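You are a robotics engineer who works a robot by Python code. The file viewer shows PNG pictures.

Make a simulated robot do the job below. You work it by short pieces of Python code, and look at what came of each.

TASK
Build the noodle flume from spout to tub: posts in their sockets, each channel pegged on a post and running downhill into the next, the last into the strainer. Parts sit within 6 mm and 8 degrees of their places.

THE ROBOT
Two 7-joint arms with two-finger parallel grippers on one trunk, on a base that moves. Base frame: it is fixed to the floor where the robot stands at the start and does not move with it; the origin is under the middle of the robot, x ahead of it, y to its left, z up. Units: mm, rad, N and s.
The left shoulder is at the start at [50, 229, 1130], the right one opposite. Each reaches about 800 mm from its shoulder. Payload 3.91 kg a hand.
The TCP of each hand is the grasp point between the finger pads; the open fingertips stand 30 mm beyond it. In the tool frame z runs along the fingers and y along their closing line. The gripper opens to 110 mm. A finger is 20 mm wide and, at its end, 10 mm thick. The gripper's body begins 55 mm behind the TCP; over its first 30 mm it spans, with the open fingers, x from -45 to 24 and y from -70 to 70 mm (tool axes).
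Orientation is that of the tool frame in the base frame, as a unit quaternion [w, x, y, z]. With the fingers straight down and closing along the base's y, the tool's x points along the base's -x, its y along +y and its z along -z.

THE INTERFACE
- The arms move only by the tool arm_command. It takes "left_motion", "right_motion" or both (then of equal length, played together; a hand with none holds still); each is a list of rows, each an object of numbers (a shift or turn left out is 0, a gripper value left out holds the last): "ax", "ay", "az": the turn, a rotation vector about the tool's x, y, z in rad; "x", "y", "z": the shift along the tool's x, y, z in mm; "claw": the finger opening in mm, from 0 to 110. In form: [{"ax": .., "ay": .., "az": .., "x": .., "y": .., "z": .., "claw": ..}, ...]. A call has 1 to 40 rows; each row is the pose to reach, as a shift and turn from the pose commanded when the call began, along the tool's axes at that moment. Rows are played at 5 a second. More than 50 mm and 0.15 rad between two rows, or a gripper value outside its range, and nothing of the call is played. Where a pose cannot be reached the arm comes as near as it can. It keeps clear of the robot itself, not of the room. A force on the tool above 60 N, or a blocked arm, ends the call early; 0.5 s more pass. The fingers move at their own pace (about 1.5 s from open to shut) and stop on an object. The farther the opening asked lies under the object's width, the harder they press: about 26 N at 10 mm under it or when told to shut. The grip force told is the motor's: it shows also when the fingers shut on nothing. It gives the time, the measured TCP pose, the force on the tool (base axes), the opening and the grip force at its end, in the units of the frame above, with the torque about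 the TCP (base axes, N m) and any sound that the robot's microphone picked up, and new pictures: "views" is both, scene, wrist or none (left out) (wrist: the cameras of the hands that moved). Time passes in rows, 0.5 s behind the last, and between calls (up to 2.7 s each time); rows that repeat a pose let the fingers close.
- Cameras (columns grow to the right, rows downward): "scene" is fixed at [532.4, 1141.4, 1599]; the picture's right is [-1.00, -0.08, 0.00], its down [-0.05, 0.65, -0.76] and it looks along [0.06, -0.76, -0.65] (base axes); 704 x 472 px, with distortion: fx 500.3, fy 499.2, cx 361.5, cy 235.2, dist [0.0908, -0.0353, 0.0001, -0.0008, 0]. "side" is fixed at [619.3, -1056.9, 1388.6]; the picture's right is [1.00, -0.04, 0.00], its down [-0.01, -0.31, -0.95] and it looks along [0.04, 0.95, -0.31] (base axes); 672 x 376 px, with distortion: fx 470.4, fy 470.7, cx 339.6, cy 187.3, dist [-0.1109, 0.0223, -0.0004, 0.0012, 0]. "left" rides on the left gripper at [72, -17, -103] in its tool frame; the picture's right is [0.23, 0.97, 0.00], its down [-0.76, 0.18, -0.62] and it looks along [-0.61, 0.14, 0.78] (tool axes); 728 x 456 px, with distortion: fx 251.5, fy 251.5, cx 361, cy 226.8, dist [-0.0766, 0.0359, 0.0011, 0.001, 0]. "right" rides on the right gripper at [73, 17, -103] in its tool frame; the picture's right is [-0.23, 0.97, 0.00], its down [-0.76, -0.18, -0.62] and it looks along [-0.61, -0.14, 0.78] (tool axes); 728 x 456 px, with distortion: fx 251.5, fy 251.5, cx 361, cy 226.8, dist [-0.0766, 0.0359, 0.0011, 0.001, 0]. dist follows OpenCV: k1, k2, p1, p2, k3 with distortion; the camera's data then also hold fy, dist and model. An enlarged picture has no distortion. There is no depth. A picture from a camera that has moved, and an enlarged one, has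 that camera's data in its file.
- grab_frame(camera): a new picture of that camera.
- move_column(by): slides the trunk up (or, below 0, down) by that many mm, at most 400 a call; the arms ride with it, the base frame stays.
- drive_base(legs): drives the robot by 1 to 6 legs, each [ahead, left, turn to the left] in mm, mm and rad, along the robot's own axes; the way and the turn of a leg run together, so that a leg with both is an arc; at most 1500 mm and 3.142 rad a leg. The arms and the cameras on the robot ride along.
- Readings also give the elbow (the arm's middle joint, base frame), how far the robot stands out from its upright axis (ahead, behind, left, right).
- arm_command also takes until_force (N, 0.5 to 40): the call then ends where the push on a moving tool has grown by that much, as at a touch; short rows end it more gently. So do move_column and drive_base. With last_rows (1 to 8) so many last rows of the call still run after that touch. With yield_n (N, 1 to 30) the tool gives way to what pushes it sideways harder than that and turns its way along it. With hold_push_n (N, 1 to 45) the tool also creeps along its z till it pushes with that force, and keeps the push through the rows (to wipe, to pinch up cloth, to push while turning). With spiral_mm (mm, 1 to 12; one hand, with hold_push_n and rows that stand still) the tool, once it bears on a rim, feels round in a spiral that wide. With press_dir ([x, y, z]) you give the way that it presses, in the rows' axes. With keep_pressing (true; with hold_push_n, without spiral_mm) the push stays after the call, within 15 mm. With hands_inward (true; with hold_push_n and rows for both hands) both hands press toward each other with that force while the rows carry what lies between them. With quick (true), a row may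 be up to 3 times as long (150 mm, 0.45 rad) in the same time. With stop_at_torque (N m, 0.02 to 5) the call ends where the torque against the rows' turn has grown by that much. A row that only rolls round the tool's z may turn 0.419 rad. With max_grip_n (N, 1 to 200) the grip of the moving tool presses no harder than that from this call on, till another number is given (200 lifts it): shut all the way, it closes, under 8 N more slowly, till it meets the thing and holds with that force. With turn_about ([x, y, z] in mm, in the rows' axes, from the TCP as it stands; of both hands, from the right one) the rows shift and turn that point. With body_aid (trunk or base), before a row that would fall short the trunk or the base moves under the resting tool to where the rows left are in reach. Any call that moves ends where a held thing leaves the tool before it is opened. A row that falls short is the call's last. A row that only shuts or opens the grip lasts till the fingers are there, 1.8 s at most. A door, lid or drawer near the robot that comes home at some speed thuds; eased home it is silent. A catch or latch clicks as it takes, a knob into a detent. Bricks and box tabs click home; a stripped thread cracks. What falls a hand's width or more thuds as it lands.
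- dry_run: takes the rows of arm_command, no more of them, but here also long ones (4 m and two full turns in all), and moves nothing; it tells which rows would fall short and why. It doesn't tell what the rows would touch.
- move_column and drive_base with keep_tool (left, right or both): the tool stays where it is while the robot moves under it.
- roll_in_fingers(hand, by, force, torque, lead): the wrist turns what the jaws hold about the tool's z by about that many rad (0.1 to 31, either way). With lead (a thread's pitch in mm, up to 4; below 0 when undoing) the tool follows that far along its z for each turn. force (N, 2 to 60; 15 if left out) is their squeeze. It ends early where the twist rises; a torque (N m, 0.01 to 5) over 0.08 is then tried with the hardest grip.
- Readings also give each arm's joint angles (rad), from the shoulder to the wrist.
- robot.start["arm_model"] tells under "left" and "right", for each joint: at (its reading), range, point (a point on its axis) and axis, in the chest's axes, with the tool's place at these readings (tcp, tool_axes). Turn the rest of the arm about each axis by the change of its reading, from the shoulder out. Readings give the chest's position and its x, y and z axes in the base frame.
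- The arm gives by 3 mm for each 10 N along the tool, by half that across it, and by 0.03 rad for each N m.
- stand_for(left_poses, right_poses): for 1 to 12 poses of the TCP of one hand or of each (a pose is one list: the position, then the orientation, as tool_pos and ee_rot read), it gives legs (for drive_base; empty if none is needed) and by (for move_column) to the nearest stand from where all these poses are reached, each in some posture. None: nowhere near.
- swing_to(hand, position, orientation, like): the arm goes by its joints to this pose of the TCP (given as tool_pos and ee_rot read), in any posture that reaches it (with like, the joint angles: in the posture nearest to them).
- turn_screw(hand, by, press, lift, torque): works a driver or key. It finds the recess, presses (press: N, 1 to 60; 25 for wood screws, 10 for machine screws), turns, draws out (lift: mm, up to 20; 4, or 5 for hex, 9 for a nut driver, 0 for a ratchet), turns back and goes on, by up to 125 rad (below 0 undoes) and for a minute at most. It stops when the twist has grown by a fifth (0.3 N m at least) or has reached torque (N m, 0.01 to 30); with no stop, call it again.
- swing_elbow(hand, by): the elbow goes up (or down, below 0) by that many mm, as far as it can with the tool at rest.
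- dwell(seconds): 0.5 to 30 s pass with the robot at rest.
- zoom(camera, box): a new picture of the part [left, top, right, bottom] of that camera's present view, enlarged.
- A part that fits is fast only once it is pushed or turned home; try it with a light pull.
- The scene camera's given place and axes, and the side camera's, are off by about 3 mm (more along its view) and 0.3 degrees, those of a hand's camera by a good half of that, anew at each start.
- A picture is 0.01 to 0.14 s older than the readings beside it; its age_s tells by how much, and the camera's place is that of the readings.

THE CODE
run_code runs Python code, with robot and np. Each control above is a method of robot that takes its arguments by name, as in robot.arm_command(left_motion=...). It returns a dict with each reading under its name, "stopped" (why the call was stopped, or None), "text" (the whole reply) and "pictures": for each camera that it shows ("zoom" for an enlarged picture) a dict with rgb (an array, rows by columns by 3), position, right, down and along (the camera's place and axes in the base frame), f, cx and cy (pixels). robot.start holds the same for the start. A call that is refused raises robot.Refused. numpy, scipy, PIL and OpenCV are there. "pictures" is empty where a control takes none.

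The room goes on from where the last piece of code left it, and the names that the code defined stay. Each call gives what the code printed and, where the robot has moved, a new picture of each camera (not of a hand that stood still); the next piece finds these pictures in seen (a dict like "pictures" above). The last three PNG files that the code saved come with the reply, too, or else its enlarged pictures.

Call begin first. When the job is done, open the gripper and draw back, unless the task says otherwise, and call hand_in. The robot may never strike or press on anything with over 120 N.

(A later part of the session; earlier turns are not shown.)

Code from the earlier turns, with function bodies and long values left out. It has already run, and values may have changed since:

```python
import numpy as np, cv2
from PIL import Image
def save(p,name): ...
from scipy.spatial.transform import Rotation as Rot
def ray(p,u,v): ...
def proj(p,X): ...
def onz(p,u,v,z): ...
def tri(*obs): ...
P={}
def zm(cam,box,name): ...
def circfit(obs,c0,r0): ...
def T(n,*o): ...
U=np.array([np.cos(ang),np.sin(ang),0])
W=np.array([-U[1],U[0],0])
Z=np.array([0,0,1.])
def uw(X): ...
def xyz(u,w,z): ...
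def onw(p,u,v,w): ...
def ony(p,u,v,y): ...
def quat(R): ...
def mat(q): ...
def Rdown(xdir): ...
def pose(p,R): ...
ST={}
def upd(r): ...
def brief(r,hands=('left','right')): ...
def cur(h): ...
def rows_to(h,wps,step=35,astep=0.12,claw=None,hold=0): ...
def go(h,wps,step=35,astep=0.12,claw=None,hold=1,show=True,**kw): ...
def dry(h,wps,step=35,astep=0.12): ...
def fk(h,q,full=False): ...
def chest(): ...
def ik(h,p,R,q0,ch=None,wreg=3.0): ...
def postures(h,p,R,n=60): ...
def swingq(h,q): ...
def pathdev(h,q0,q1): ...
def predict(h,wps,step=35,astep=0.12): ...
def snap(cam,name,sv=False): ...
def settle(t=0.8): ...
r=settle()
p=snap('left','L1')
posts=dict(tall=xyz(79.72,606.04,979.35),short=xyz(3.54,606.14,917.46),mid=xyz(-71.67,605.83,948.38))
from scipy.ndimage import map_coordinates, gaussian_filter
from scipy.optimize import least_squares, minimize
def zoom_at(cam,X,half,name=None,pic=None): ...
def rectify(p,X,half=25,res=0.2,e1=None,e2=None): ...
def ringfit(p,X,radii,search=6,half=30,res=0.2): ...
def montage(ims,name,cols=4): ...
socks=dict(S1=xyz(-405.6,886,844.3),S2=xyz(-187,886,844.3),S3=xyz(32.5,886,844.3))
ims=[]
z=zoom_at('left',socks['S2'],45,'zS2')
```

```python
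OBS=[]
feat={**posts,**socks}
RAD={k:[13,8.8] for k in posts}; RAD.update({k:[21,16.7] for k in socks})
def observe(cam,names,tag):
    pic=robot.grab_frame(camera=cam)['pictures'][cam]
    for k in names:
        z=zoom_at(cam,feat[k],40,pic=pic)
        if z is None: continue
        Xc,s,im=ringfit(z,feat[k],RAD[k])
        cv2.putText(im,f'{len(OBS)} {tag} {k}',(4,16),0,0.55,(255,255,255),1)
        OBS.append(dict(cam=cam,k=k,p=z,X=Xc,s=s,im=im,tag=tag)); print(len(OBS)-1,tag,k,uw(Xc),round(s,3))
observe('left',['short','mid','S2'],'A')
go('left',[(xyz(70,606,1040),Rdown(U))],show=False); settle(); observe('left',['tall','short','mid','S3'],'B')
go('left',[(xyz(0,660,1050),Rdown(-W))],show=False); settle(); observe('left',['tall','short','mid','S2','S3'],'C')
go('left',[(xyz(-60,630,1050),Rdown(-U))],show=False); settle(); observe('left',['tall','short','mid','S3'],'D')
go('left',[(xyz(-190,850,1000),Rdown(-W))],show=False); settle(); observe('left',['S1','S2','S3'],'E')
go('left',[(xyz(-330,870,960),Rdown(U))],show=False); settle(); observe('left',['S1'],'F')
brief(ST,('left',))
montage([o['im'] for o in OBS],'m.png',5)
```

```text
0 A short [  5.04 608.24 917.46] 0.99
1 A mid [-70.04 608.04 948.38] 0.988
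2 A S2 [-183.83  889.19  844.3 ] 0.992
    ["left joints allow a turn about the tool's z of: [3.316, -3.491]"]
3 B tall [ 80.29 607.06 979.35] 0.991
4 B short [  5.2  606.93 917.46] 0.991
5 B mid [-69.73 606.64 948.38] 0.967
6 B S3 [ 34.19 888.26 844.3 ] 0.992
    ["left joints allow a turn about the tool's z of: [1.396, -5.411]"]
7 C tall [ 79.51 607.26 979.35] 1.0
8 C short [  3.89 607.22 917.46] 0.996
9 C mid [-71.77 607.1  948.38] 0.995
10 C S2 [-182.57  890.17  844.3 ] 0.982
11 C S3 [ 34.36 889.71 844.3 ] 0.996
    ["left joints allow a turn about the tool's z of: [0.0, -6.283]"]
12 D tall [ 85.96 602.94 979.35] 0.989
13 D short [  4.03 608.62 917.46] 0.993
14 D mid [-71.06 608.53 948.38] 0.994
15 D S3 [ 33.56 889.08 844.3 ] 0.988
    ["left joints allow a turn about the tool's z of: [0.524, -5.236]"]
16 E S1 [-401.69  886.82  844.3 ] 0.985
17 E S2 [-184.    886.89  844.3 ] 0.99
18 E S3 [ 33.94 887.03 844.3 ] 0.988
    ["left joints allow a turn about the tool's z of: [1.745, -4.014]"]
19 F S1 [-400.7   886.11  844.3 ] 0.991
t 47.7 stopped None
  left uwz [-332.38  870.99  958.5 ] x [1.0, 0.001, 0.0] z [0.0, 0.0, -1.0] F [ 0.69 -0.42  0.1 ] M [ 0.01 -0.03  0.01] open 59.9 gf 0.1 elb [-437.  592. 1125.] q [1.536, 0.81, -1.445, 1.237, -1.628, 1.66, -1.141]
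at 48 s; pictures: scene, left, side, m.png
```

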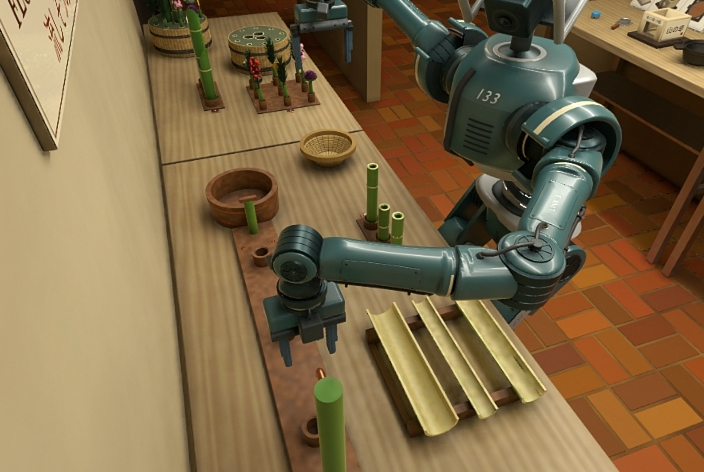

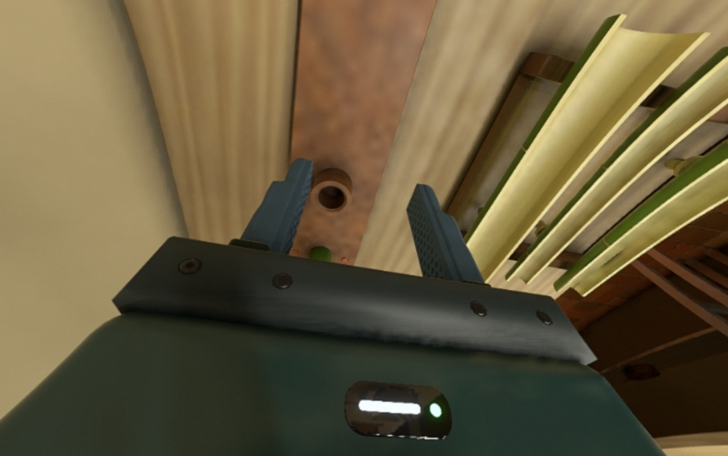

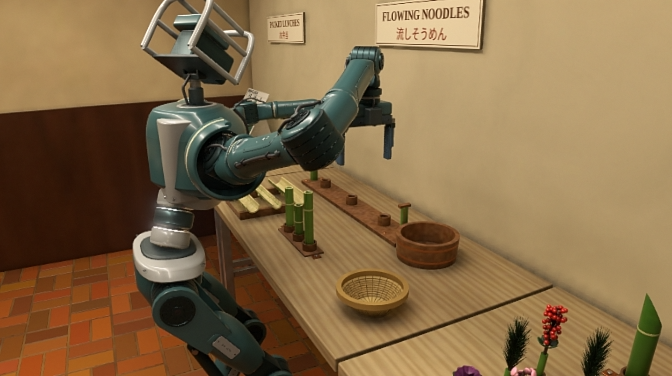

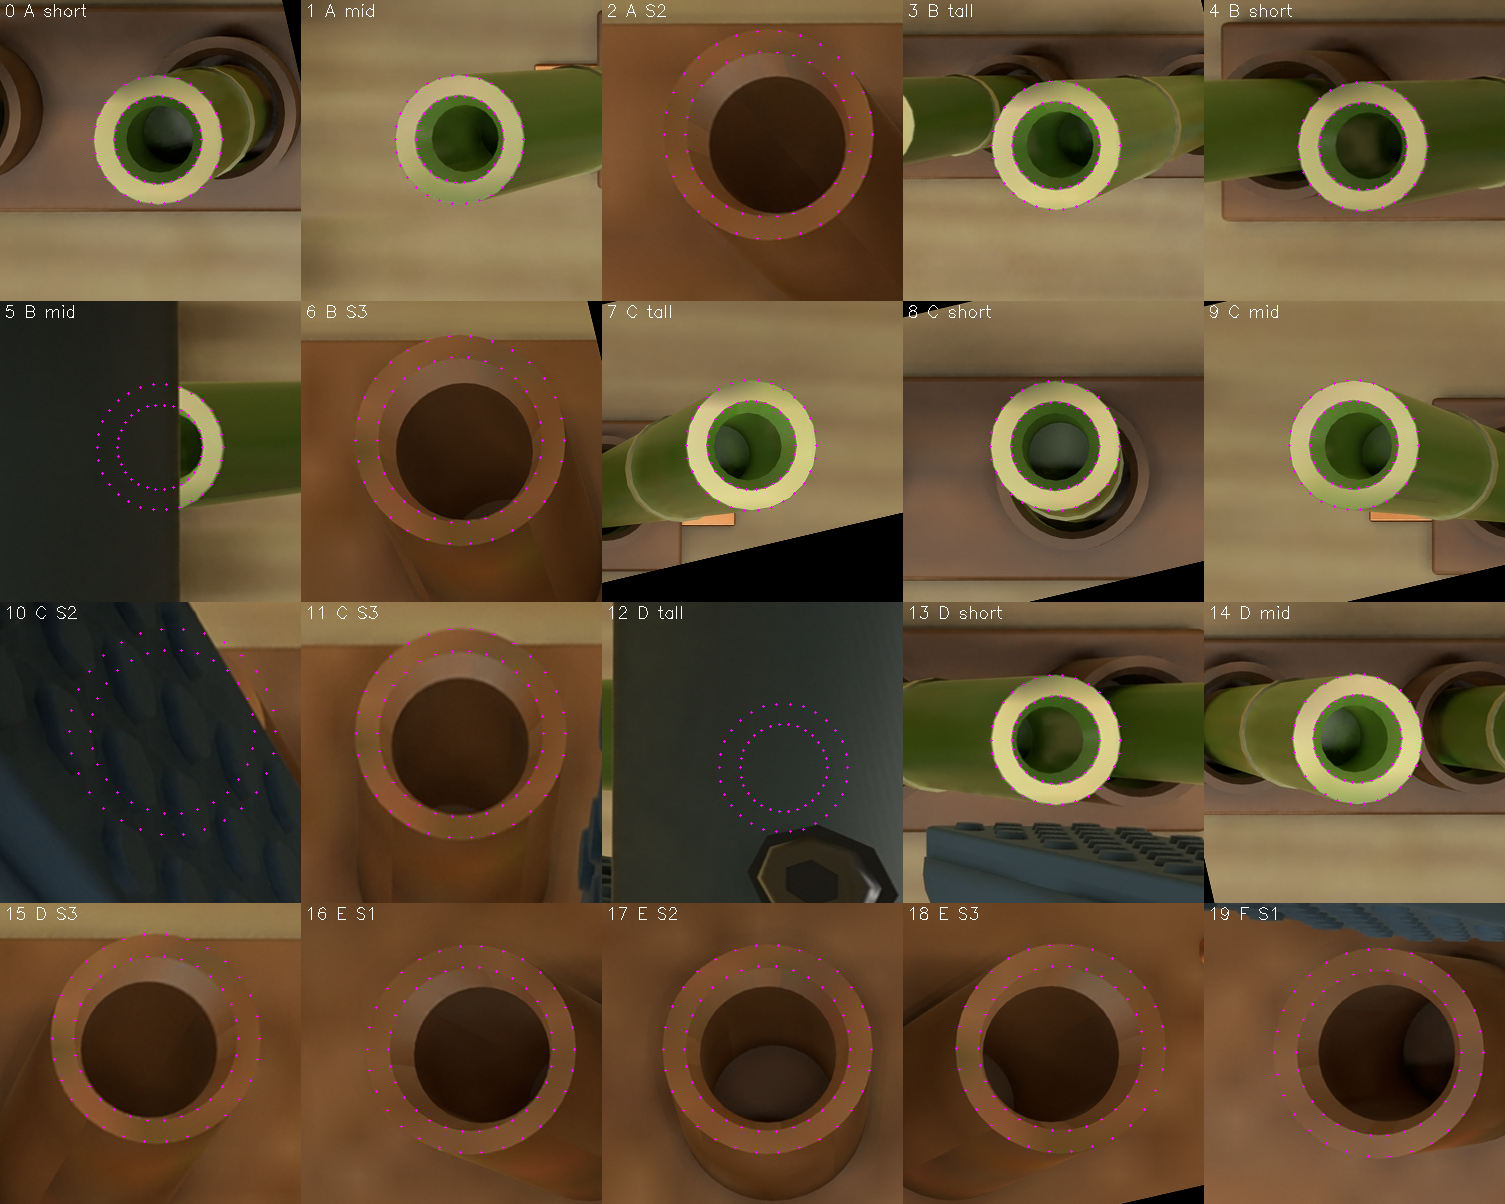

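```python
for i in (5,10,12): OBS[i]['bad']=True
def addobs(cam,p,k,tag):
    Xc,s,im=ringfit(p,feat[k],RAD[k],search=3); cv2.putText(im,f'{len(OBS)} {tag} {k}',(4,16),0,0.55,(255,255,255),1)
    OBS.append(dict(cam=cam,k=k,p=p,X=Xc,s=s,im=im,tag=tag))
n0=len(OBS)
for k in posts: addobs('scene',P['b2'],k,'b2'); addobs('side',P['b3'],k,'b3')
for k in socks: addobs('side',P['d1'],k,'d1')
addobs('scene',P['c1'],'S2','c1'); addobs('scene',P['c1'],'S3','c1'); addobs('scene',P['c2'],'S1','c2')
montage([o['im'] for o in OBS[n0:]],'m.png',4)
CAL={c:np.zeros(6) for c in('left','right','scene','side')}
def fixcam(p,cam,c=None):
    c=CAL[cam] if c is None else c
    B=np.stack([p['right'],p['down'],p['along']],1); B2=B@Rot.from_rotvec(c[3:]).as_matrix()
    q=dict(p); q['position']=np.array(p['position'])+B@c[:3]; q['right'],q['down'],q['along']=B2.T; return q
def bundle(cams):
    names=list(feat); ob=[o for o in OBS if not o.get('bad')]
    for o in ob:
        if 'uv' not in o: o['uv']=proj(o['p'],o['X'])[0]
    def res(x):
        F=dict(zip(names,x[:3*len(names)].reshape(-1,3))); Cc=dict(zip(cams,x[3*len(names):].reshape(-1,6))); out=[]
        for o in ob:
            q=fixcam(o['p'],o['cam'],Cc[o['cam']]); d=np.linalg.norm(F[o['k']]-q['position'])
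            out+=list((proj(q,F[o['k']])[0]-o['uv'])*d/q['f']/0.3)
        for c in cams:
            s=(1.8,0.003) if c in('left','right') else (3,0.005)
            out+=list(Cc[c][:3]/s[0])+list(Cc[c][3:]/s[1])
        return np.array(out)
    s=least_squares(res,np.r_[np.concatenate([feat[k] for k in names]),np.zeros(6*len(cams))],x_scale=np.r_[np.ones(3*len(names)),np.tile([1,1,1,.002,.002,.002],len(cams))])
    F=dict(zip(names,s.x[:3*len(names)].reshape(-1,3))); Cc=dict(zip(cams,s.x[3*len(names):].reshape(-1,6)))
    sd=np.sqrt(np.diag(np.linalg.inv(s.jac.T@s.jac)))
    for i,k in enumerate(names): print(k,uw(F[k]),sd[3*i:3*i+3])
    for c in cams: print(c,Cc[c][:3],np.degrees(Cc[c][3:]))
    print('res mm',(s.fun[:2*len(ob)]*0.3).round(1))
    return F,Cc
F,Cc=bundle(['left','scene','side']); CAL.update(Cc)
```

```text
tall [ 79.65 608.22 979.57] [0.17 0.19 1.47]
short [  4.49 608.15 917.36] [0.12 0.14 1.49]
mid [-70.54 608.07 948.58] [0.15 0.17 1.47]
S1 [-400.9   886.87  844.23] [0.22 0.37 1.6 ]
S2 [-183.41  887.53  844.47] [0.21 0.25 1.57]
S3 [ 33.59 887.83 844.28] [0.16 0.18 1.53]
left [-1.26  1.    1.4 ] [0.22 0.14 0.  ]
scene [-4.35 -3.25  4.02] [-0.14  0.1   0.05]
side [-2.1  -3.36  2.82] [-0.17  0.18  0.05]
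res mm [ 0.8 -0.   0.5  0.3  0.4  0.1 -0.4 -0.3 -0.8  0.1 -0.4 -0.1  0.3 -0.2
 -0.   0.1 -0.4  0.1  0.9 -0.4 -0.1  0.1  0.1 -0.2 -0.4  0.3  0.3 -0.1
 -0.2  0.3 -0.1  0.2 -0.3 -0.2  0.1 -0.3 -0.1 -0.  -0.   0.1 -0.   0.1
  0.   0.   0.1 -0.2 -0.   0.2  0.2 -0.1 -0.3 -0.1 -0.1 -0.1  0.1  0.4
 -0.1 -0.2]
at 48 s; pictures: m.png
```

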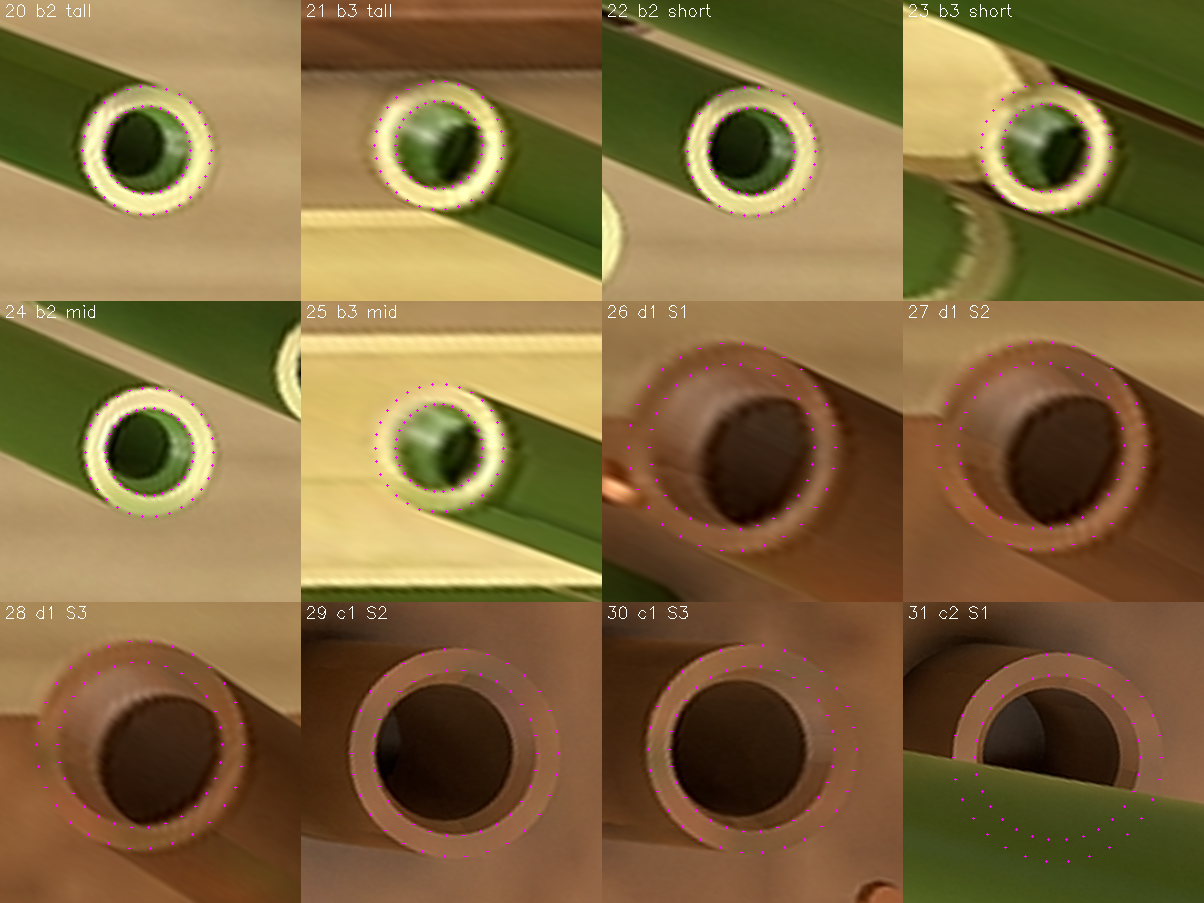

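```python
feat.update(F)
def lean(R,deg):
    # rotate about W; positive: the hand's body moves toward +U (downstream end of a held channel goes down)
    return Rot.from_rotvec(W*np.radians(deg)).as_matrix()@R
print(uw(lean(Rdown(U),10)[:,2]), np.cross(U,W))
def fine(h,p,R,n=2,tol=0.5,**kw):
    for i in range(n):
        settle(0.5); p0,R0=cur(h)
        if np.linalg.norm(p0-p)<tol and np.linalg.norm(Rot.from_matrix(R0.T@R).as_rotvec())<0.004: break
        upd(robot.arm_command(**{h+'_motion':rows_to(h,[(p,R)],hold=1)},**kw))
    settle(0.5); brief(ST,(h,))
import io,contextlib
def go(h,wps,step=35,astep=0.12,claw=None,hold=1,show=True,**kw):
    rows=rows_to(h,wps,step,astep,claw,hold)
    r=upd(robot.arm_command(**{h+'_motion':rows},**kw))
    if show or r['stopped']: brief(r,(h,))
    extra=[l for l in r['text'].split('\n') if not any(l.startswith(s) for s in ('left','right','time','trunk','robot x','stands','chest'))]
    if extra: print('   ',extra)
    return r
RL=lean(Rdown(U),10)
g=feat['tall']-8*Z
go('left',[(xyz(-300,840,1050),Rdown(U)),(xyz(0,660,1050),RL),(g+70*Z,RL)],claw=60)
fine('left',g+70*Z,RL)
go('left',[(g,RL)],step=15,until_force=8)
fine('left',g,RL)
```

```text
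[-0.17  0.   -0.98] [-0.  0.  1.]
t 51.6 stopped None
  left uwz [  80.67  609.49 1041.7 ] x [0.985, 0.0, -0.17] z [-0.17, 0.002, -0.985] F [0.97 0.44 0.2 ] M [-0.03  0.   -0.02] open 59.9 gf 0.0 elb [-182.  649. 1240.] q [1.932, -0.072, -1.559, 1.702, -1.182, 1.681, 0.197]
t 54.0 stopped None
  left uwz [  80.13  608.53 1042.  ] x [0.985, 0.007, -0.17] z [-0.17, -0.001, -0.985] F [ 0.79  0.52 -0.9 ] M [ 0.03  0.03 -0.01] open 59.9 gf 0.1 elb [-184.  648. 1238.] q [1.934, -0.068, -1.557, 1.709, -1.178, 1.679, 0.209]
t 57.2 stopped None
  left uwz [ 78.25 607.3  971.8 ] x [0.985, -0.002, -0.172] z [-0.172, -0.002, -0.985] F [ 0.57  0.29 -0.1 ] M [0.02 0.04 0.01] open 59.9 gf 0.1 elb [-181.  658. 1207.] q [1.836, -0.084, -1.689, 1.763, -1.293, 1.553, 0.237]
t 59.7 stopped None
  left uwz [ 79.45 609.94 969.7 ] x [0.984, -0.002, -0.179] z [-0.179, 0.006, -0.984] F [ 0.29 -0.57 -0.4 ] M [-0.01  0.02  0.03] open 59.9 gf 0.1 elb [-176.  659. 1209.] q [1.838, -0.094, -1.693, 1.745, -1.293, 1.56, 0.23]
at 60 s; pictures: scene, left, side
```

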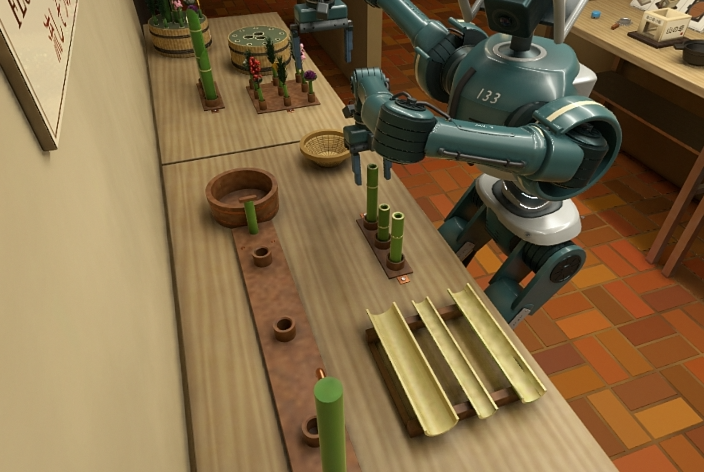

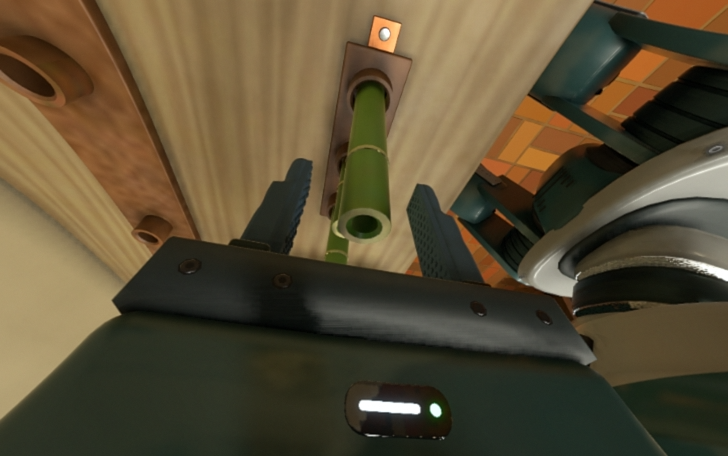

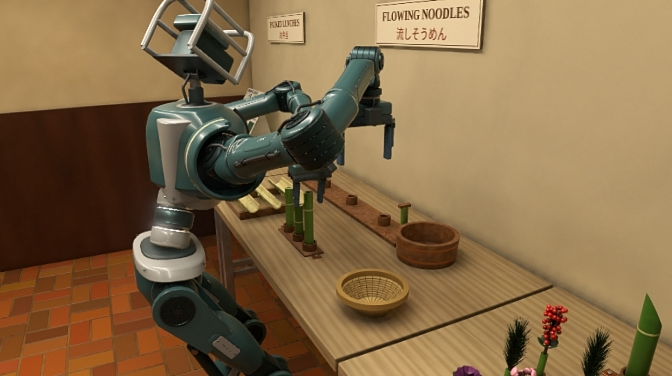

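```python
for i in range(3):
    settle(0.7); print(uw(cur('left')[0]),uw(ST['chest position']))
def nudge(h,d,rv=None,hold=1,n=1,**kw):
    p0,R0=cur(h); R=R0 if rv is None else Rot.from_rotvec(rv).as_matrix()@R0
    return go(h,[(p0+np.array(d),R)],hold=hold,**kw)
p0,R0=cur('left'); nudge('left',(g-p0)*0.7); settle(); brief(ST,('left',))
def grip(h,claw,n=2,**kw):
    r=upd(robot.arm_command(**{h+'_motion':[dict(claw=float(claw))]*n},**kw)); brief(r,(h,)); return r
grip('left',36); grip('left',14); settle(); brief(ST,('left',))
```

```text
[ 79.4  610.07 969.7 ] [   1.1   311.18 1129.6 ]
[ 79.4  610.07 969.7 ] [   1.1   311.18 1129.6 ]
[ 79.35 609.98 969.7 ] [   1.1   311.18 1129.6 ]
t 62.3 stopped None
  left uwz [ 81.11 606.33 971.2 ] x [0.984, -0.002, -0.179] z [-0.179, 0.006, -0.984] F [-0.85  0.06  0.6 ] M [-0.   -0.01 -0.02] open 59.9 gf 0.1 elb [-175.  658. 1208.] q [1.84, -0.096, -1.689, 1.751, -1.29, 1.562, 0.236]
t 63.1 stopped None
  left uwz [ 81.1  606.56 971.3 ] x [0.984, -0.002, -0.179] z [-0.179, 0.006, -0.984] F [ 0.07 -0.58  0.1 ] M [ 0.02 -0.07  0.  ] open 59.9 gf 0.0 elb [-177.  659. 1210.] q [1.84, -0.096, -1.689, 1.751, -1.29, 1.562, 0.236]
t 64.1 stopped None
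  left uwz [ 81.1  606.56 971.3 ] x [0.984, -0.002, -0.179] z [-0.179, 0.006, -0.984] F [0.31 0.19 0.2 ] M [-0.01 -0.02  0.03] open 36.1 gf 0.1 elb [-177.  659. 1210.] q [1.84, -0.096, -1.689, 1.751, -1.29, 1.562, 0.236]
t 65.1 stopped None
  left uwz [ 81.1  606.56 971.3 ] x [0.984, -0.002, -0.179] z [-0.179, 0.006, -0.984] F [ 0.26  0.1  -0.3 ] M [0.01 0.   0.  ] open 25.4 gf 25.8 elb [-177.  659. 1210.] q [1.84, -0.096, -1.689, 1.751, -1.29, 1.562, 0.236]
t 65.9 stopped None
  left uwz [ 81.1  606.56 971.3 ] x [0.984, -0.002, -0.179] z [-0.179, 0.006, -0.984] F [-0.15 -0.81  0.  ] M [-0.02 -0.01  0.04] open 25.4 gf 25.7 elb [-177.  659. 1210.] q [1.84, -0.096, -1.689, 1.751, -1.29, 1.562, 0.236]
at 66 s; pictures: scene, left, side
```

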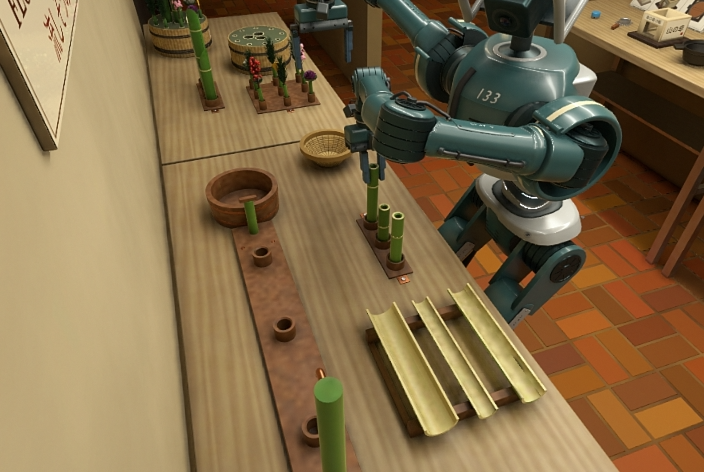

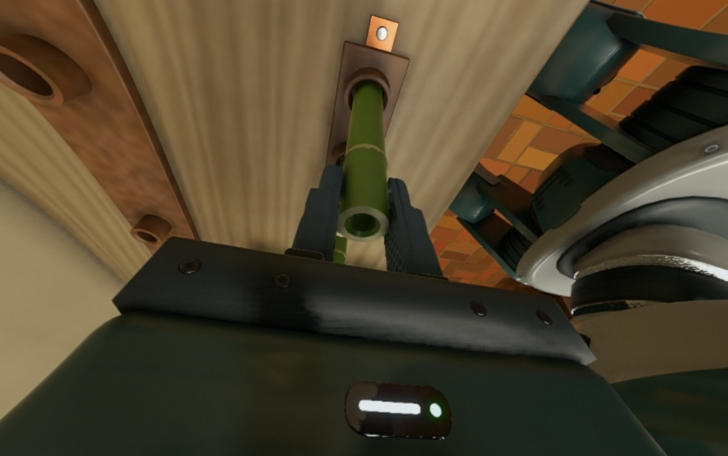

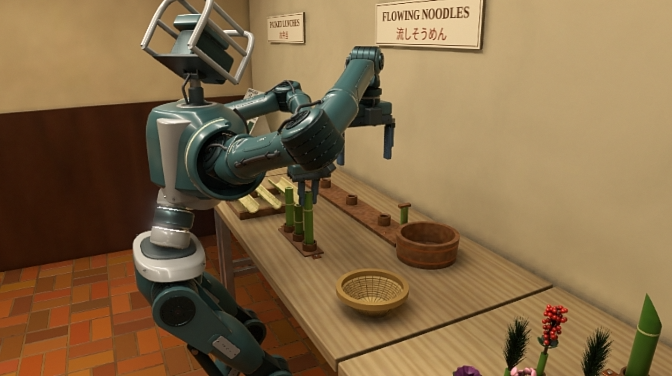

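```python
EST={}
def est(h):
    if h not in EST: EST[h]=(*cur(h),1)
    return EST[h][0],EST[h][1]
def rows_from(p0,R0,wps,step=35,astep=0.12,claw=None,hold=0):
    rows=[]; pa,Ra=p0,R0
    for wp in wps:
        pb=np.array(wp[0],float); Rb=wp[1] if wp[1] is not None else Ra
        rv=Rot.from_matrix(Ra.T@Rb).as_rotvec()
        n=max(1,int(np.ceil(np.linalg.norm(pb-pa)/step)),int(np.ceil(np.linalg.norm(rv)/astep)))
        for i in range(1,n+1):
            t=i/n; p=pa+(pb-pa)*t; R=Ra@Rot.from_rotvec(rv*t).as_matrix()
            d=R0.T@(p-p0); a=Rot.from_matrix(R0.T@R).as_rotvec()
            row=dict(x=float(d[0]),y=float(d[1]),z=float(d[2]),ax=float(a[0]),ay=float(a[1]),az=float(a[2]))
            if claw is not None: row['claw']=float(claw)
            rows.append(row)
        pa,Ra=pb,Rb
    return rows+[dict(rows[-1]) for _ in range(hold)],pa,Ra
def mv(h,wps,step=35,astep=0.12,claw=None,hold=2,show=True,**kw):
    p0,R0=est(h); n=EST[h][2]
    rows,pa,Ra=rows_from(p0,R0,wps,step,astep,claw,hold)
    r=upd(robot.arm_command(**{h+'_motion':rows},**kw))
    pm,Rm=cur(h)
    if r['stopped'] or np.linalg.norm(pm-pa)>5: EST[h]=(pm,Rm,1)
    else:
        n=min(n,1 if np.linalg.norm(pa-p0)>150 else 3); k=1/(n+1)
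        EST[h]=(pa+k*(pm-pa),Ra@Rot.from_rotvec(k*Rot.from_matrix(Ra.T@Rm).as_rotvec()).as_matrix(),n+1)
    if show or r['stopped']: brief(r,(h,)); print('   est',uw(EST[h][0]),'meas-target',uw(pm-pa))
    extra=[l for l in r['text'].split('\n') if not any(l.startswith(s) for s in ('left','right','time','trunk','robot x','stands','chest'))]
    if extra: print('   ',extra)
    return r
EST['left']=(xyz(80.3,607.4,971.0),cur('left')[1],2)
Rg=est('left')[1]; pg=est('left')[0]
mv('left',[(pg+45*Z,Rg)],step=10,until_force=10)
mv('left',[(pg+80*Z,Rg),(xyz(60,760,1051),Rg),(xyz(-300,860,1051),Rg),(xyz(-350,886.9,1035),Rg)],step=30)
```

```text
t 68.3 stopped None
  left uwz [  80.31  608.45 1019.  ] x [0.984, -0.002, -0.179] z [-0.179, 0.006, -0.984] F [-0.56  0.69 -0.9 ] M [ 0.01  0.02 -0.02] open 25.4 gf 26.1 elb [-182.  656. 1232.] q [1.906, -0.082, -1.604, 1.723, -1.213, 1.639, 0.213]
   est [  80.3   607.75 1017.  ] meas-target [0.01 1.05 3.  ]
t 73.5 stopped None
  left uwz [-351.41  886.18 1033.1 ] x [0.984, -0.002, -0.179] z [-0.179, 0.006, -0.984] F [ 0.22  0.01 -0.8 ] M [-0.01  0.02  0.  ] open 25.4 gf 25.6 elb [-417.  602. 1195.] q [1.843, 0.716, -1.763, 1.124, -1.552, 1.714, -1.192]
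   est [-350.71  886.54 1034.05] meas-target [-1.41 -0.72 -1.9 ]
at 73 s; pictures: scene, left, side
```

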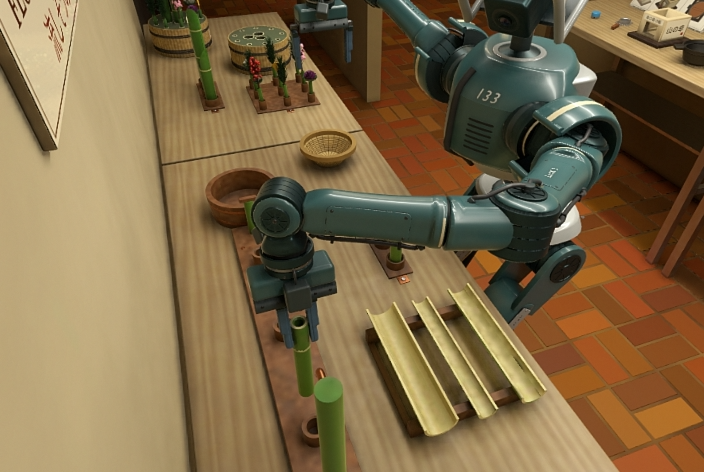

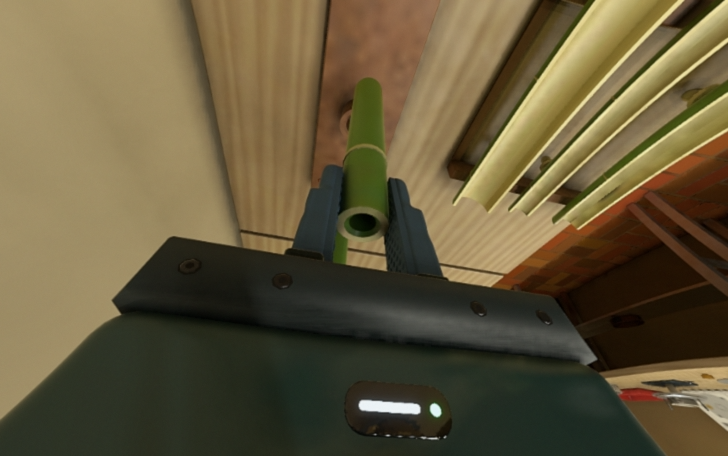

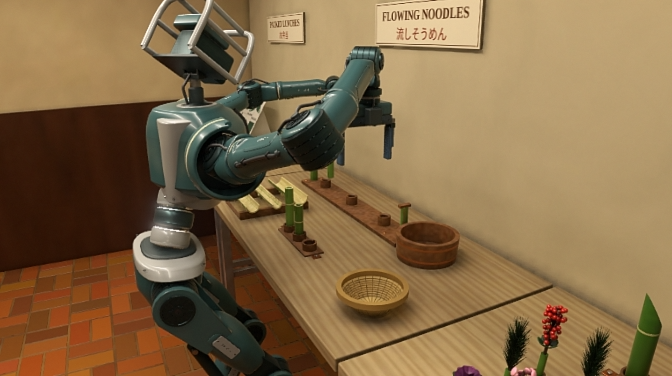

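```python
def zc(cam,X,half,name=None):
    z=zoom_at(cam,X,half); z=fixcam(z,cam)
    if name: P[name]=z
    return z
def circ(X,r,n=24,ax=None):
    t=np.linspace(0,2*np.pi,n,endpoint=False)
    e1,e2=(U,W) if ax is None else (np.cross(W,ax)/np.linalg.norm(np.cross(W,ax)),W)
    return np.array(X)+r*(np.cos(t)[:,None]*e1+np.sin(t)[:,None]*e2)
def over(p,pts,name,col=(255,0,255)):
    im=np.asarray(p['rgb']).astype(np.uint8).copy()
    if len(pts):
        for u,v in proj(p,np.vstack(pts)):
            if abs(u)<5000 and abs(v)<5000: cv2.circle(im,(int(round(u)),int(round(v))),1,col,-1)
    if name: Image.fromarray(im).save(name+'.png')
    return im
pe=est('left')[0]; top=pe+(feat['tall']-xyz(80.3,608.0,971.0)); bot=top-173.5*Z
print(uw(top),uw(bot))
a=zc('scene',(top+bot)/2-30*Z,110,'g1'); b=zc('side',bot,50,'g2')
over(a,[circ(top,13),circ(bot,13),circ(feat['S1'],21)],'g1'); over(b,[circ(bot,13),circ(feat['S1'],21),circ(bot+40*Z,13)],'g2')
```

```text
[-351.35  886.76 1042.62] [-351.35  886.76  869.12]
at 73 s; pictures: g1.png, g2.png
```

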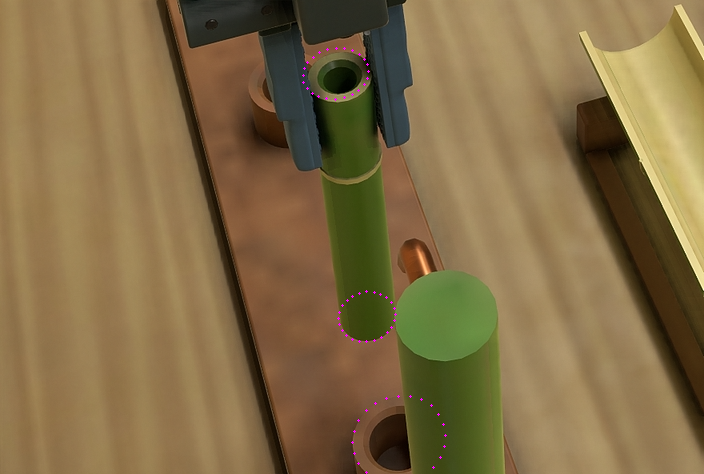

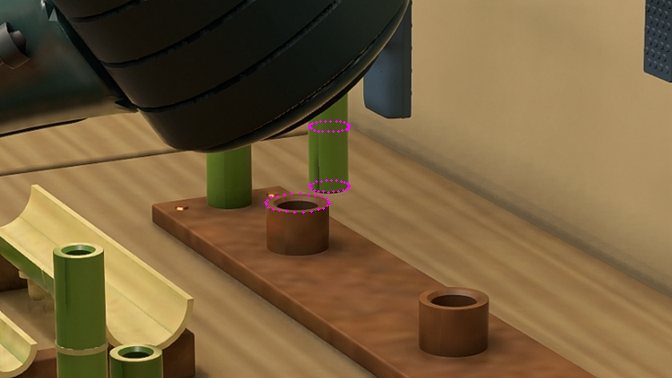

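```python
off=bot-est('left')[0]-0.7*W
tgt=feat['S1']+6*Z-off
mv('left',[(tgt+8*Z,Rg),(tgt,Rg)],step=12,until_force=6)
b0=est('left')[0]+off
a=zc('scene',b0,45,'g1'); b=zc('side',b0,45,'g2')
over(a,[circ(b0,13),circ(feat['S1'],21)],'g1'); over(b,[circ(b0,13),circ(feat['S1'],21)],'g2')
```

```text
t 76.4 stopped None
  left uwz [-400.09  887.01 1015.7 ] x [0.984, -0.002, -0.179] z [-0.179, 0.006, -0.984] F [-0.56  0.47 -0.8 ] M [-0.    0.01  0.01] open 25.4 gf 26.1 elb [-431.  593. 1183.] q [1.812, 0.775, -1.772, 1.061, -1.581, 1.672, -1.307]
   est [-400.2   887.24 1015.34] meas-target [ 0.16 -0.34  0.54]
at 76 s; pictures: scene, left, side, g1.png, g2.png
```

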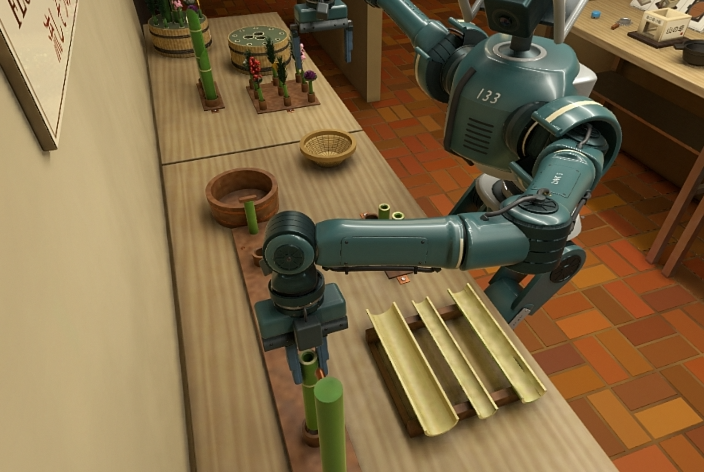

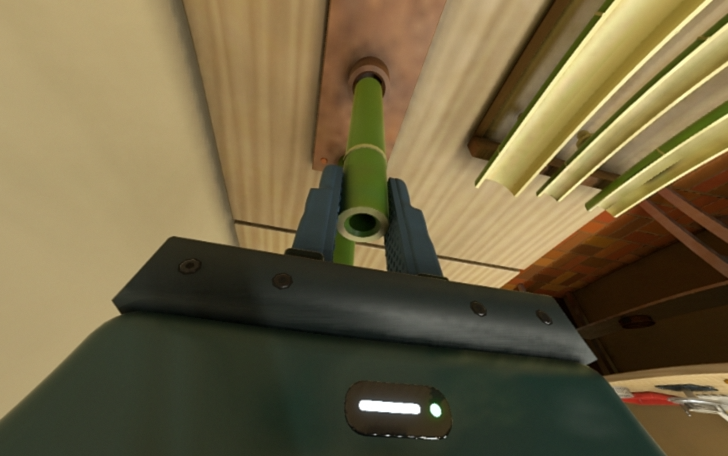

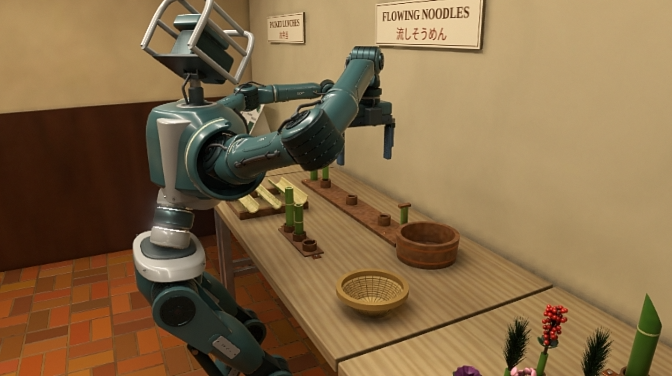

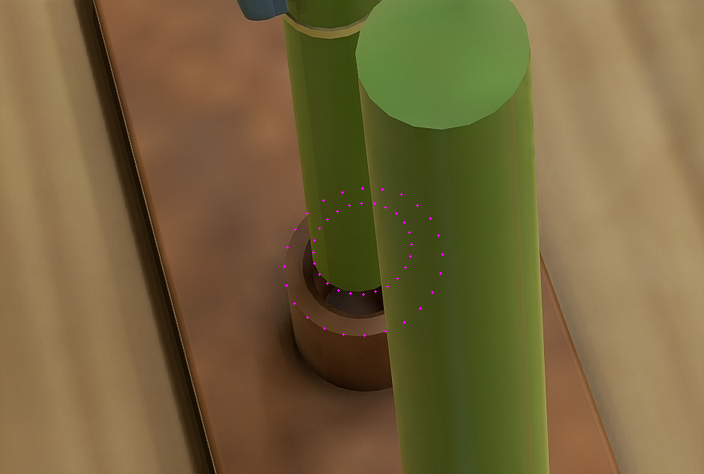

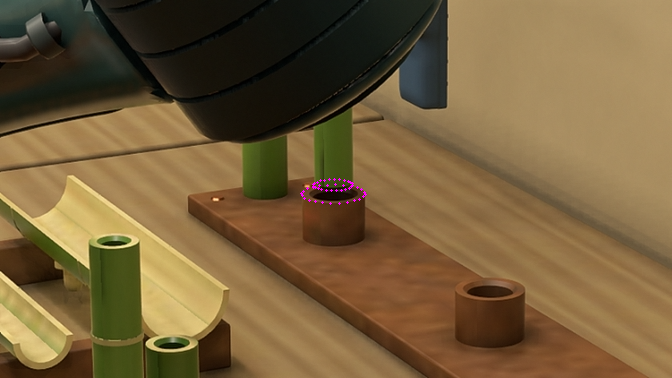

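```python
p=est('left')[0]
r=mv('left',[(p-0.3*W-42*Z,Rg)],step=3,until_force=8,hold=0)
settle(); brief(ST,('left',)); print('bottom z',cur('left')[0][2]+off[2])
```

```text
t 80.0 stopped stopped in row 15 (left hand): the force on the tool changed by as much as was asked; the commanded pose now lies on the row's line, as far along as the tool got
  left uwz [-399.78  885.99  979.7 ] x [0.984, -0.002, -0.18] z [-0.18, 0.007, -0.984] F [-0.41  0.07  1.  ] M [ 0.02  0.05 -0.01] open 25.4 gf 26.4 elb [-432.  594. 1168.] q [1.749, 0.791, -1.777, 1.094, -1.599, 1.606, -1.279]
   est [-399.78  885.99  979.7 ] meas-target [ 0.41 -0.94  6.36]
    ["stopped in row 15 (left hand): the force on the tool changed by as much as was asked; the commanded pose now lies on the row's line, as far along as the tool got"]
t 80.8 stopped None
  left uwz [-399.83  886.13  979.7 ] x [0.984, -0.002, -0.18] z [-0.18, 0.007, -0.984] F [-0.62 -0.16  0.1 ] M [ 0.05  0.03 -0.03] open 25.4 gf 26.1 elb [-432.  594. 1168.] q [1.749, 0.791, -1.777, 1.094, -1.599, 1.607, -1.279]
bottom z 814.7735486442198
at 81 s; pictures: scene, left, side
```

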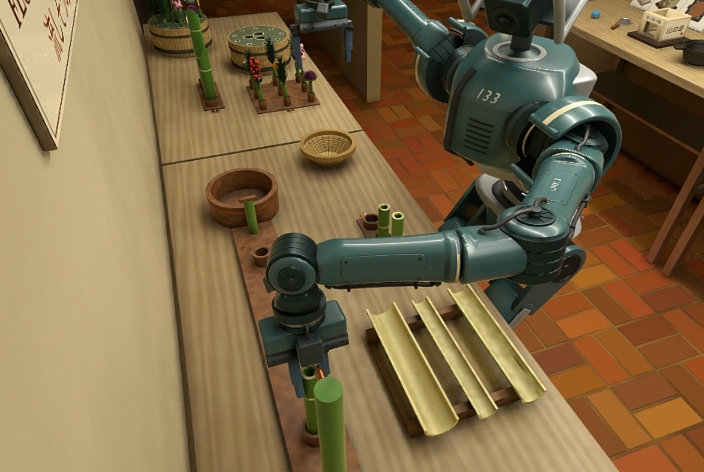

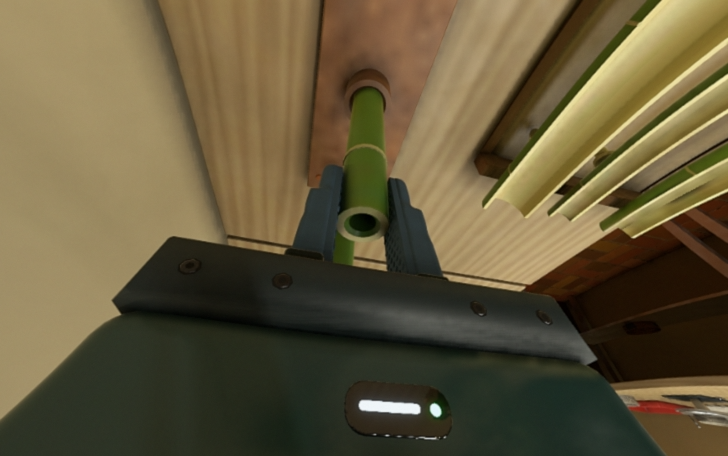

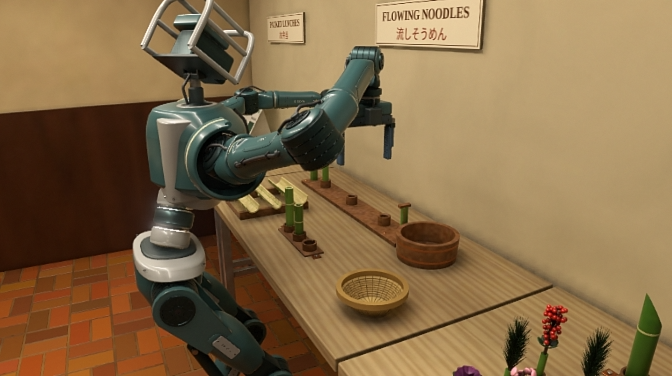

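```python
grip('left',55)
p=est('left')[0]
mv('left',[(p+55*Z+20*U,Rg),(xyz(-300,860,1045),Rg)],step=20)
feat['P1']=feat['S1']+(988-844.2)*Z; RAD['P1']=RAD['tall']
z=zc('left',feat['P1'],40); Xc,s,im=ringfit(z,feat['P1'],RAD['P1']); print('P1 left',uw(Xc),s)
z=zc('scene',feat['P1'],40); Xc,s,im2=ringfit(z,feat['P1'],RAD['P1']); print('P1 scene',uw(Xc),s)
montage([im,im2],'m.png')
RV=Rdown(U)
g=feat['mid']-8*Z
mv('left',[(xyz(-120,680,1030),RV),(g+70*Z,RV)])
mv('left',[(g+65*Z,RV)])
mv('left',[(g,RV)],step=15,until_force=8)
```

```text
t 81.8 stopped None
  left uwz [-399.45  886.5   979.7 ] x [0.984, -0.002, -0.18] z [-0.18, 0.007, -0.984] F [ 0.84 -0.82 -0.4 ] M [0.03 0.01 0.  ] open 55.5 gf 0.0 elb [-434.  591. 1167.] q [1.747, 0.791, -1.777, 1.094, -1.599, 1.604, -1.279]
t 83.9 stopped None
  left uwz [-301.08  859.14 1046.1 ] x [0.985, -0.002, -0.175] z [-0.175, 0.003, -0.985] F [0.07 0.41 0.8 ] M [ 0.01 -0.03  0.  ] open 55.5 gf 0.0 elb [-417.  601. 1198.] q [1.855, 0.721, -1.705, 1.311, -1.531, 1.772, -1.005]
   est [-300.54  859.57 1045.55] meas-target [-1.08 -0.86  1.1 ]
P1 left [-399.18  886.93  988.03] 0.9735779431354918
P1 scene [-400.47  887.24  988.03] 0.9862961267488266
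t 86.8 stopped None
  left uwz [ -69.58  608.51 1012.6 ] x [1.0, 0.003, 0.0] z [0.0, 0.0, -1.0] F [ 0.33 -0.48  0.2 ] M [-0.02 -0.01 -0.02] open 55.5 gf 0.0 elb [-370.  626. 1210.] q [1.866, 0.543, -1.581, 2.239, -1.285, 1.525, 0.124]
   est [ -70.06  608.29 1011.59] meas-target [0.96 0.44 2.02]
t 87.5 stopped None
  left uwz [ -68.93  608.   1005.6 ] x [1.0, 0.003, 0.0] z [0.0, 0.0, -1.0] F [ 0.19  0.9  -1.  ] M [-0.01  0.03  0.02] open 55.5 gf 0.1 elb [-369.  628. 1208.] q [1.852, 0.543, -1.593, 2.244, -1.306, 1.517, 0.127]
   est [ -70.    608.04 1005.59] meas-target [ 1.61 -0.07  0.02]
t 90.7 stopped None
  left uwz [-69.58 608.51 940.2 ] x [1.0, 0.003, 0.0] z [0.0, 0.0, -1.0] F [ 0.27 -0.12  0.  ] M [-0.03 -0.01  0.01] open 55.5 gf 0.0 elb [-365.  638. 1172.] q [1.733, 0.529, -1.73, 2.276, -1.513, 1.421, 0.166]
   est [-70.3  608.18 940.49] meas-target [ 0.96  0.44 -0.38]
at 91 s; pictures: scene, left, side, m.png
```

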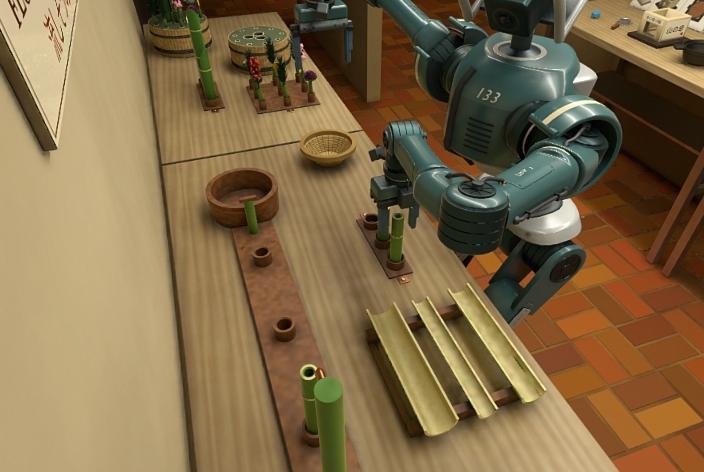

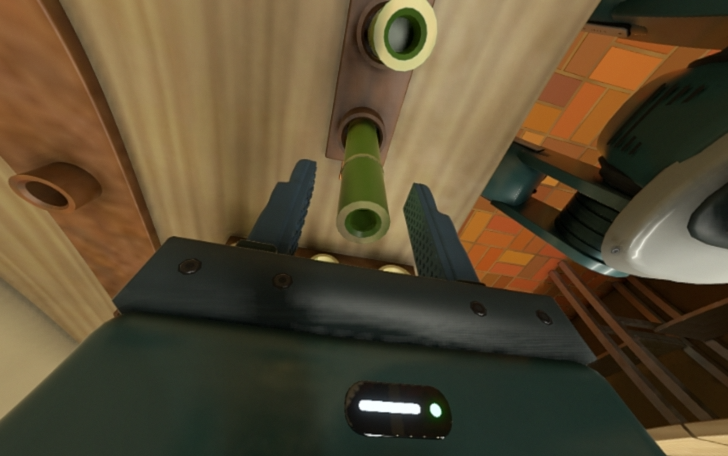

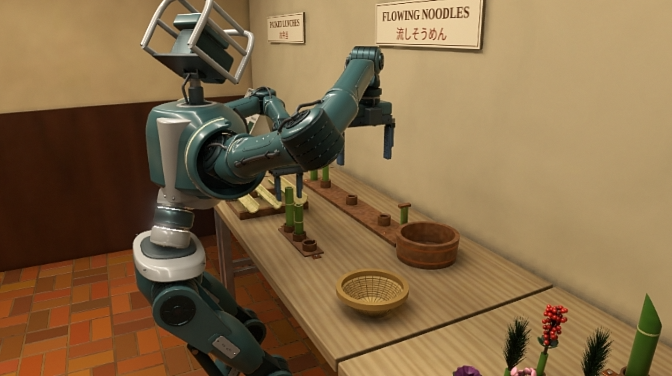

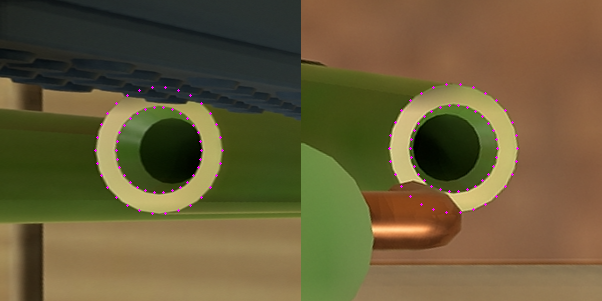

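```python
grip('left',36); grip('left',14)
pg,Rg=est('left'); off=feat['mid']-142.5*Z-pg; off-=W*(off@W)
mv('left',[(pg+45*Z,Rg)],step=10,until_force=10)
tgt=feat['S2']+6*Z-off
mv('left',[(pg+75*Z,Rg),(tgt+30*Z,Rg),(tgt+10*Z,Rg)],step=30)
mv('left',[(tgt,Rg)],step=5,until_force=6)
b0=est('left')[0]+off
a=zc('scene',b0,45,'g1'); b=zc('side',b0,45,'g2')
over(a,[circ(b0,13),circ(feat['S2'],21)],'g1'); over(b,[circ(b0,13),circ(feat['S2'],21)],'g2')
```

```text
t 91.7 stopped None
  left uwz [-69.58 608.51 940.1 ] x [1.0, 0.003, 0.0] z [0.0, 0.0, -1.0] F [-0.46  0.21  0.4 ] M [-0.06 -0.01  0.01] open 36.2 gf 0.1 elb [-365.  638. 1172.] q [1.733, 0.529, -1.73, 2.276, -1.513, 1.421, 0.166]
t 92.7 stopped None
  left uwz [-69.58 608.51 940.2 ] x [1.0, 0.003, 0.0] z [0.0, 0.0, -1.0] F [-0.1   0.26  0.5 ] M [ 0.02 -0.02 -0.02] open 25.2 gf 25.6 elb [-365.  638. 1172.] q [1.733, 0.529, -1.731, 2.276, -1.513, 1.421, 0.166]
t 95.1 stopped None
  left uwz [-69.82 608.95 986.2 ] x [1.0, 0.003, 0.0] z [0.0, 0.0, -1.0] F [-1.03 -0.08  0.1 ] M [ 0.   -0.01  0.03] open 25.2 gf 25.4 elb [-368.  629. 1200.] q [1.829, 0.543, -1.644, 2.262, -1.36, 1.477, 0.138]
   est [-70.18 608.37 985.66] meas-target [0.48 0.77 0.71]
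t 98.2 stopped None
  left uwz [-182.33  887.54  995.  ] x [1.0, 0.0, -0.001] z [-0.001, -0.003, -1.0] F [-1.01 -0.53 -0.3 ] M [ 0.03 -0.03  0.  ] open 25.2 gf 26.2 elb [-357.  644. 1173.] q [1.731, 0.487, -1.672, 1.162, -1.428, 1.606, -0.895]
   est [-182.75  887.54  994.94] meas-target [0.84 0.02 0.12]
t 99.4 stopped None
  left uwz [-184.46  886.97  983.6 ] x [1.0, 0.0, -0.001] z [-0.001, -0.003, -1.0] F [-0.03 -0.31 -0.3 ] M [ 0.01 -0.    0.02] open 25.2 gf 25.7 elb [-356.  641. 1168.] q [1.714, 0.496, -1.677, 1.176, -1.438, 1.587, -0.89]
   est [-183.6   887.34  984.45] meas-target [-1.29 -0.56 -1.28]
at 99 s; pictures: scene, left, side, g1.png, g2.png
```

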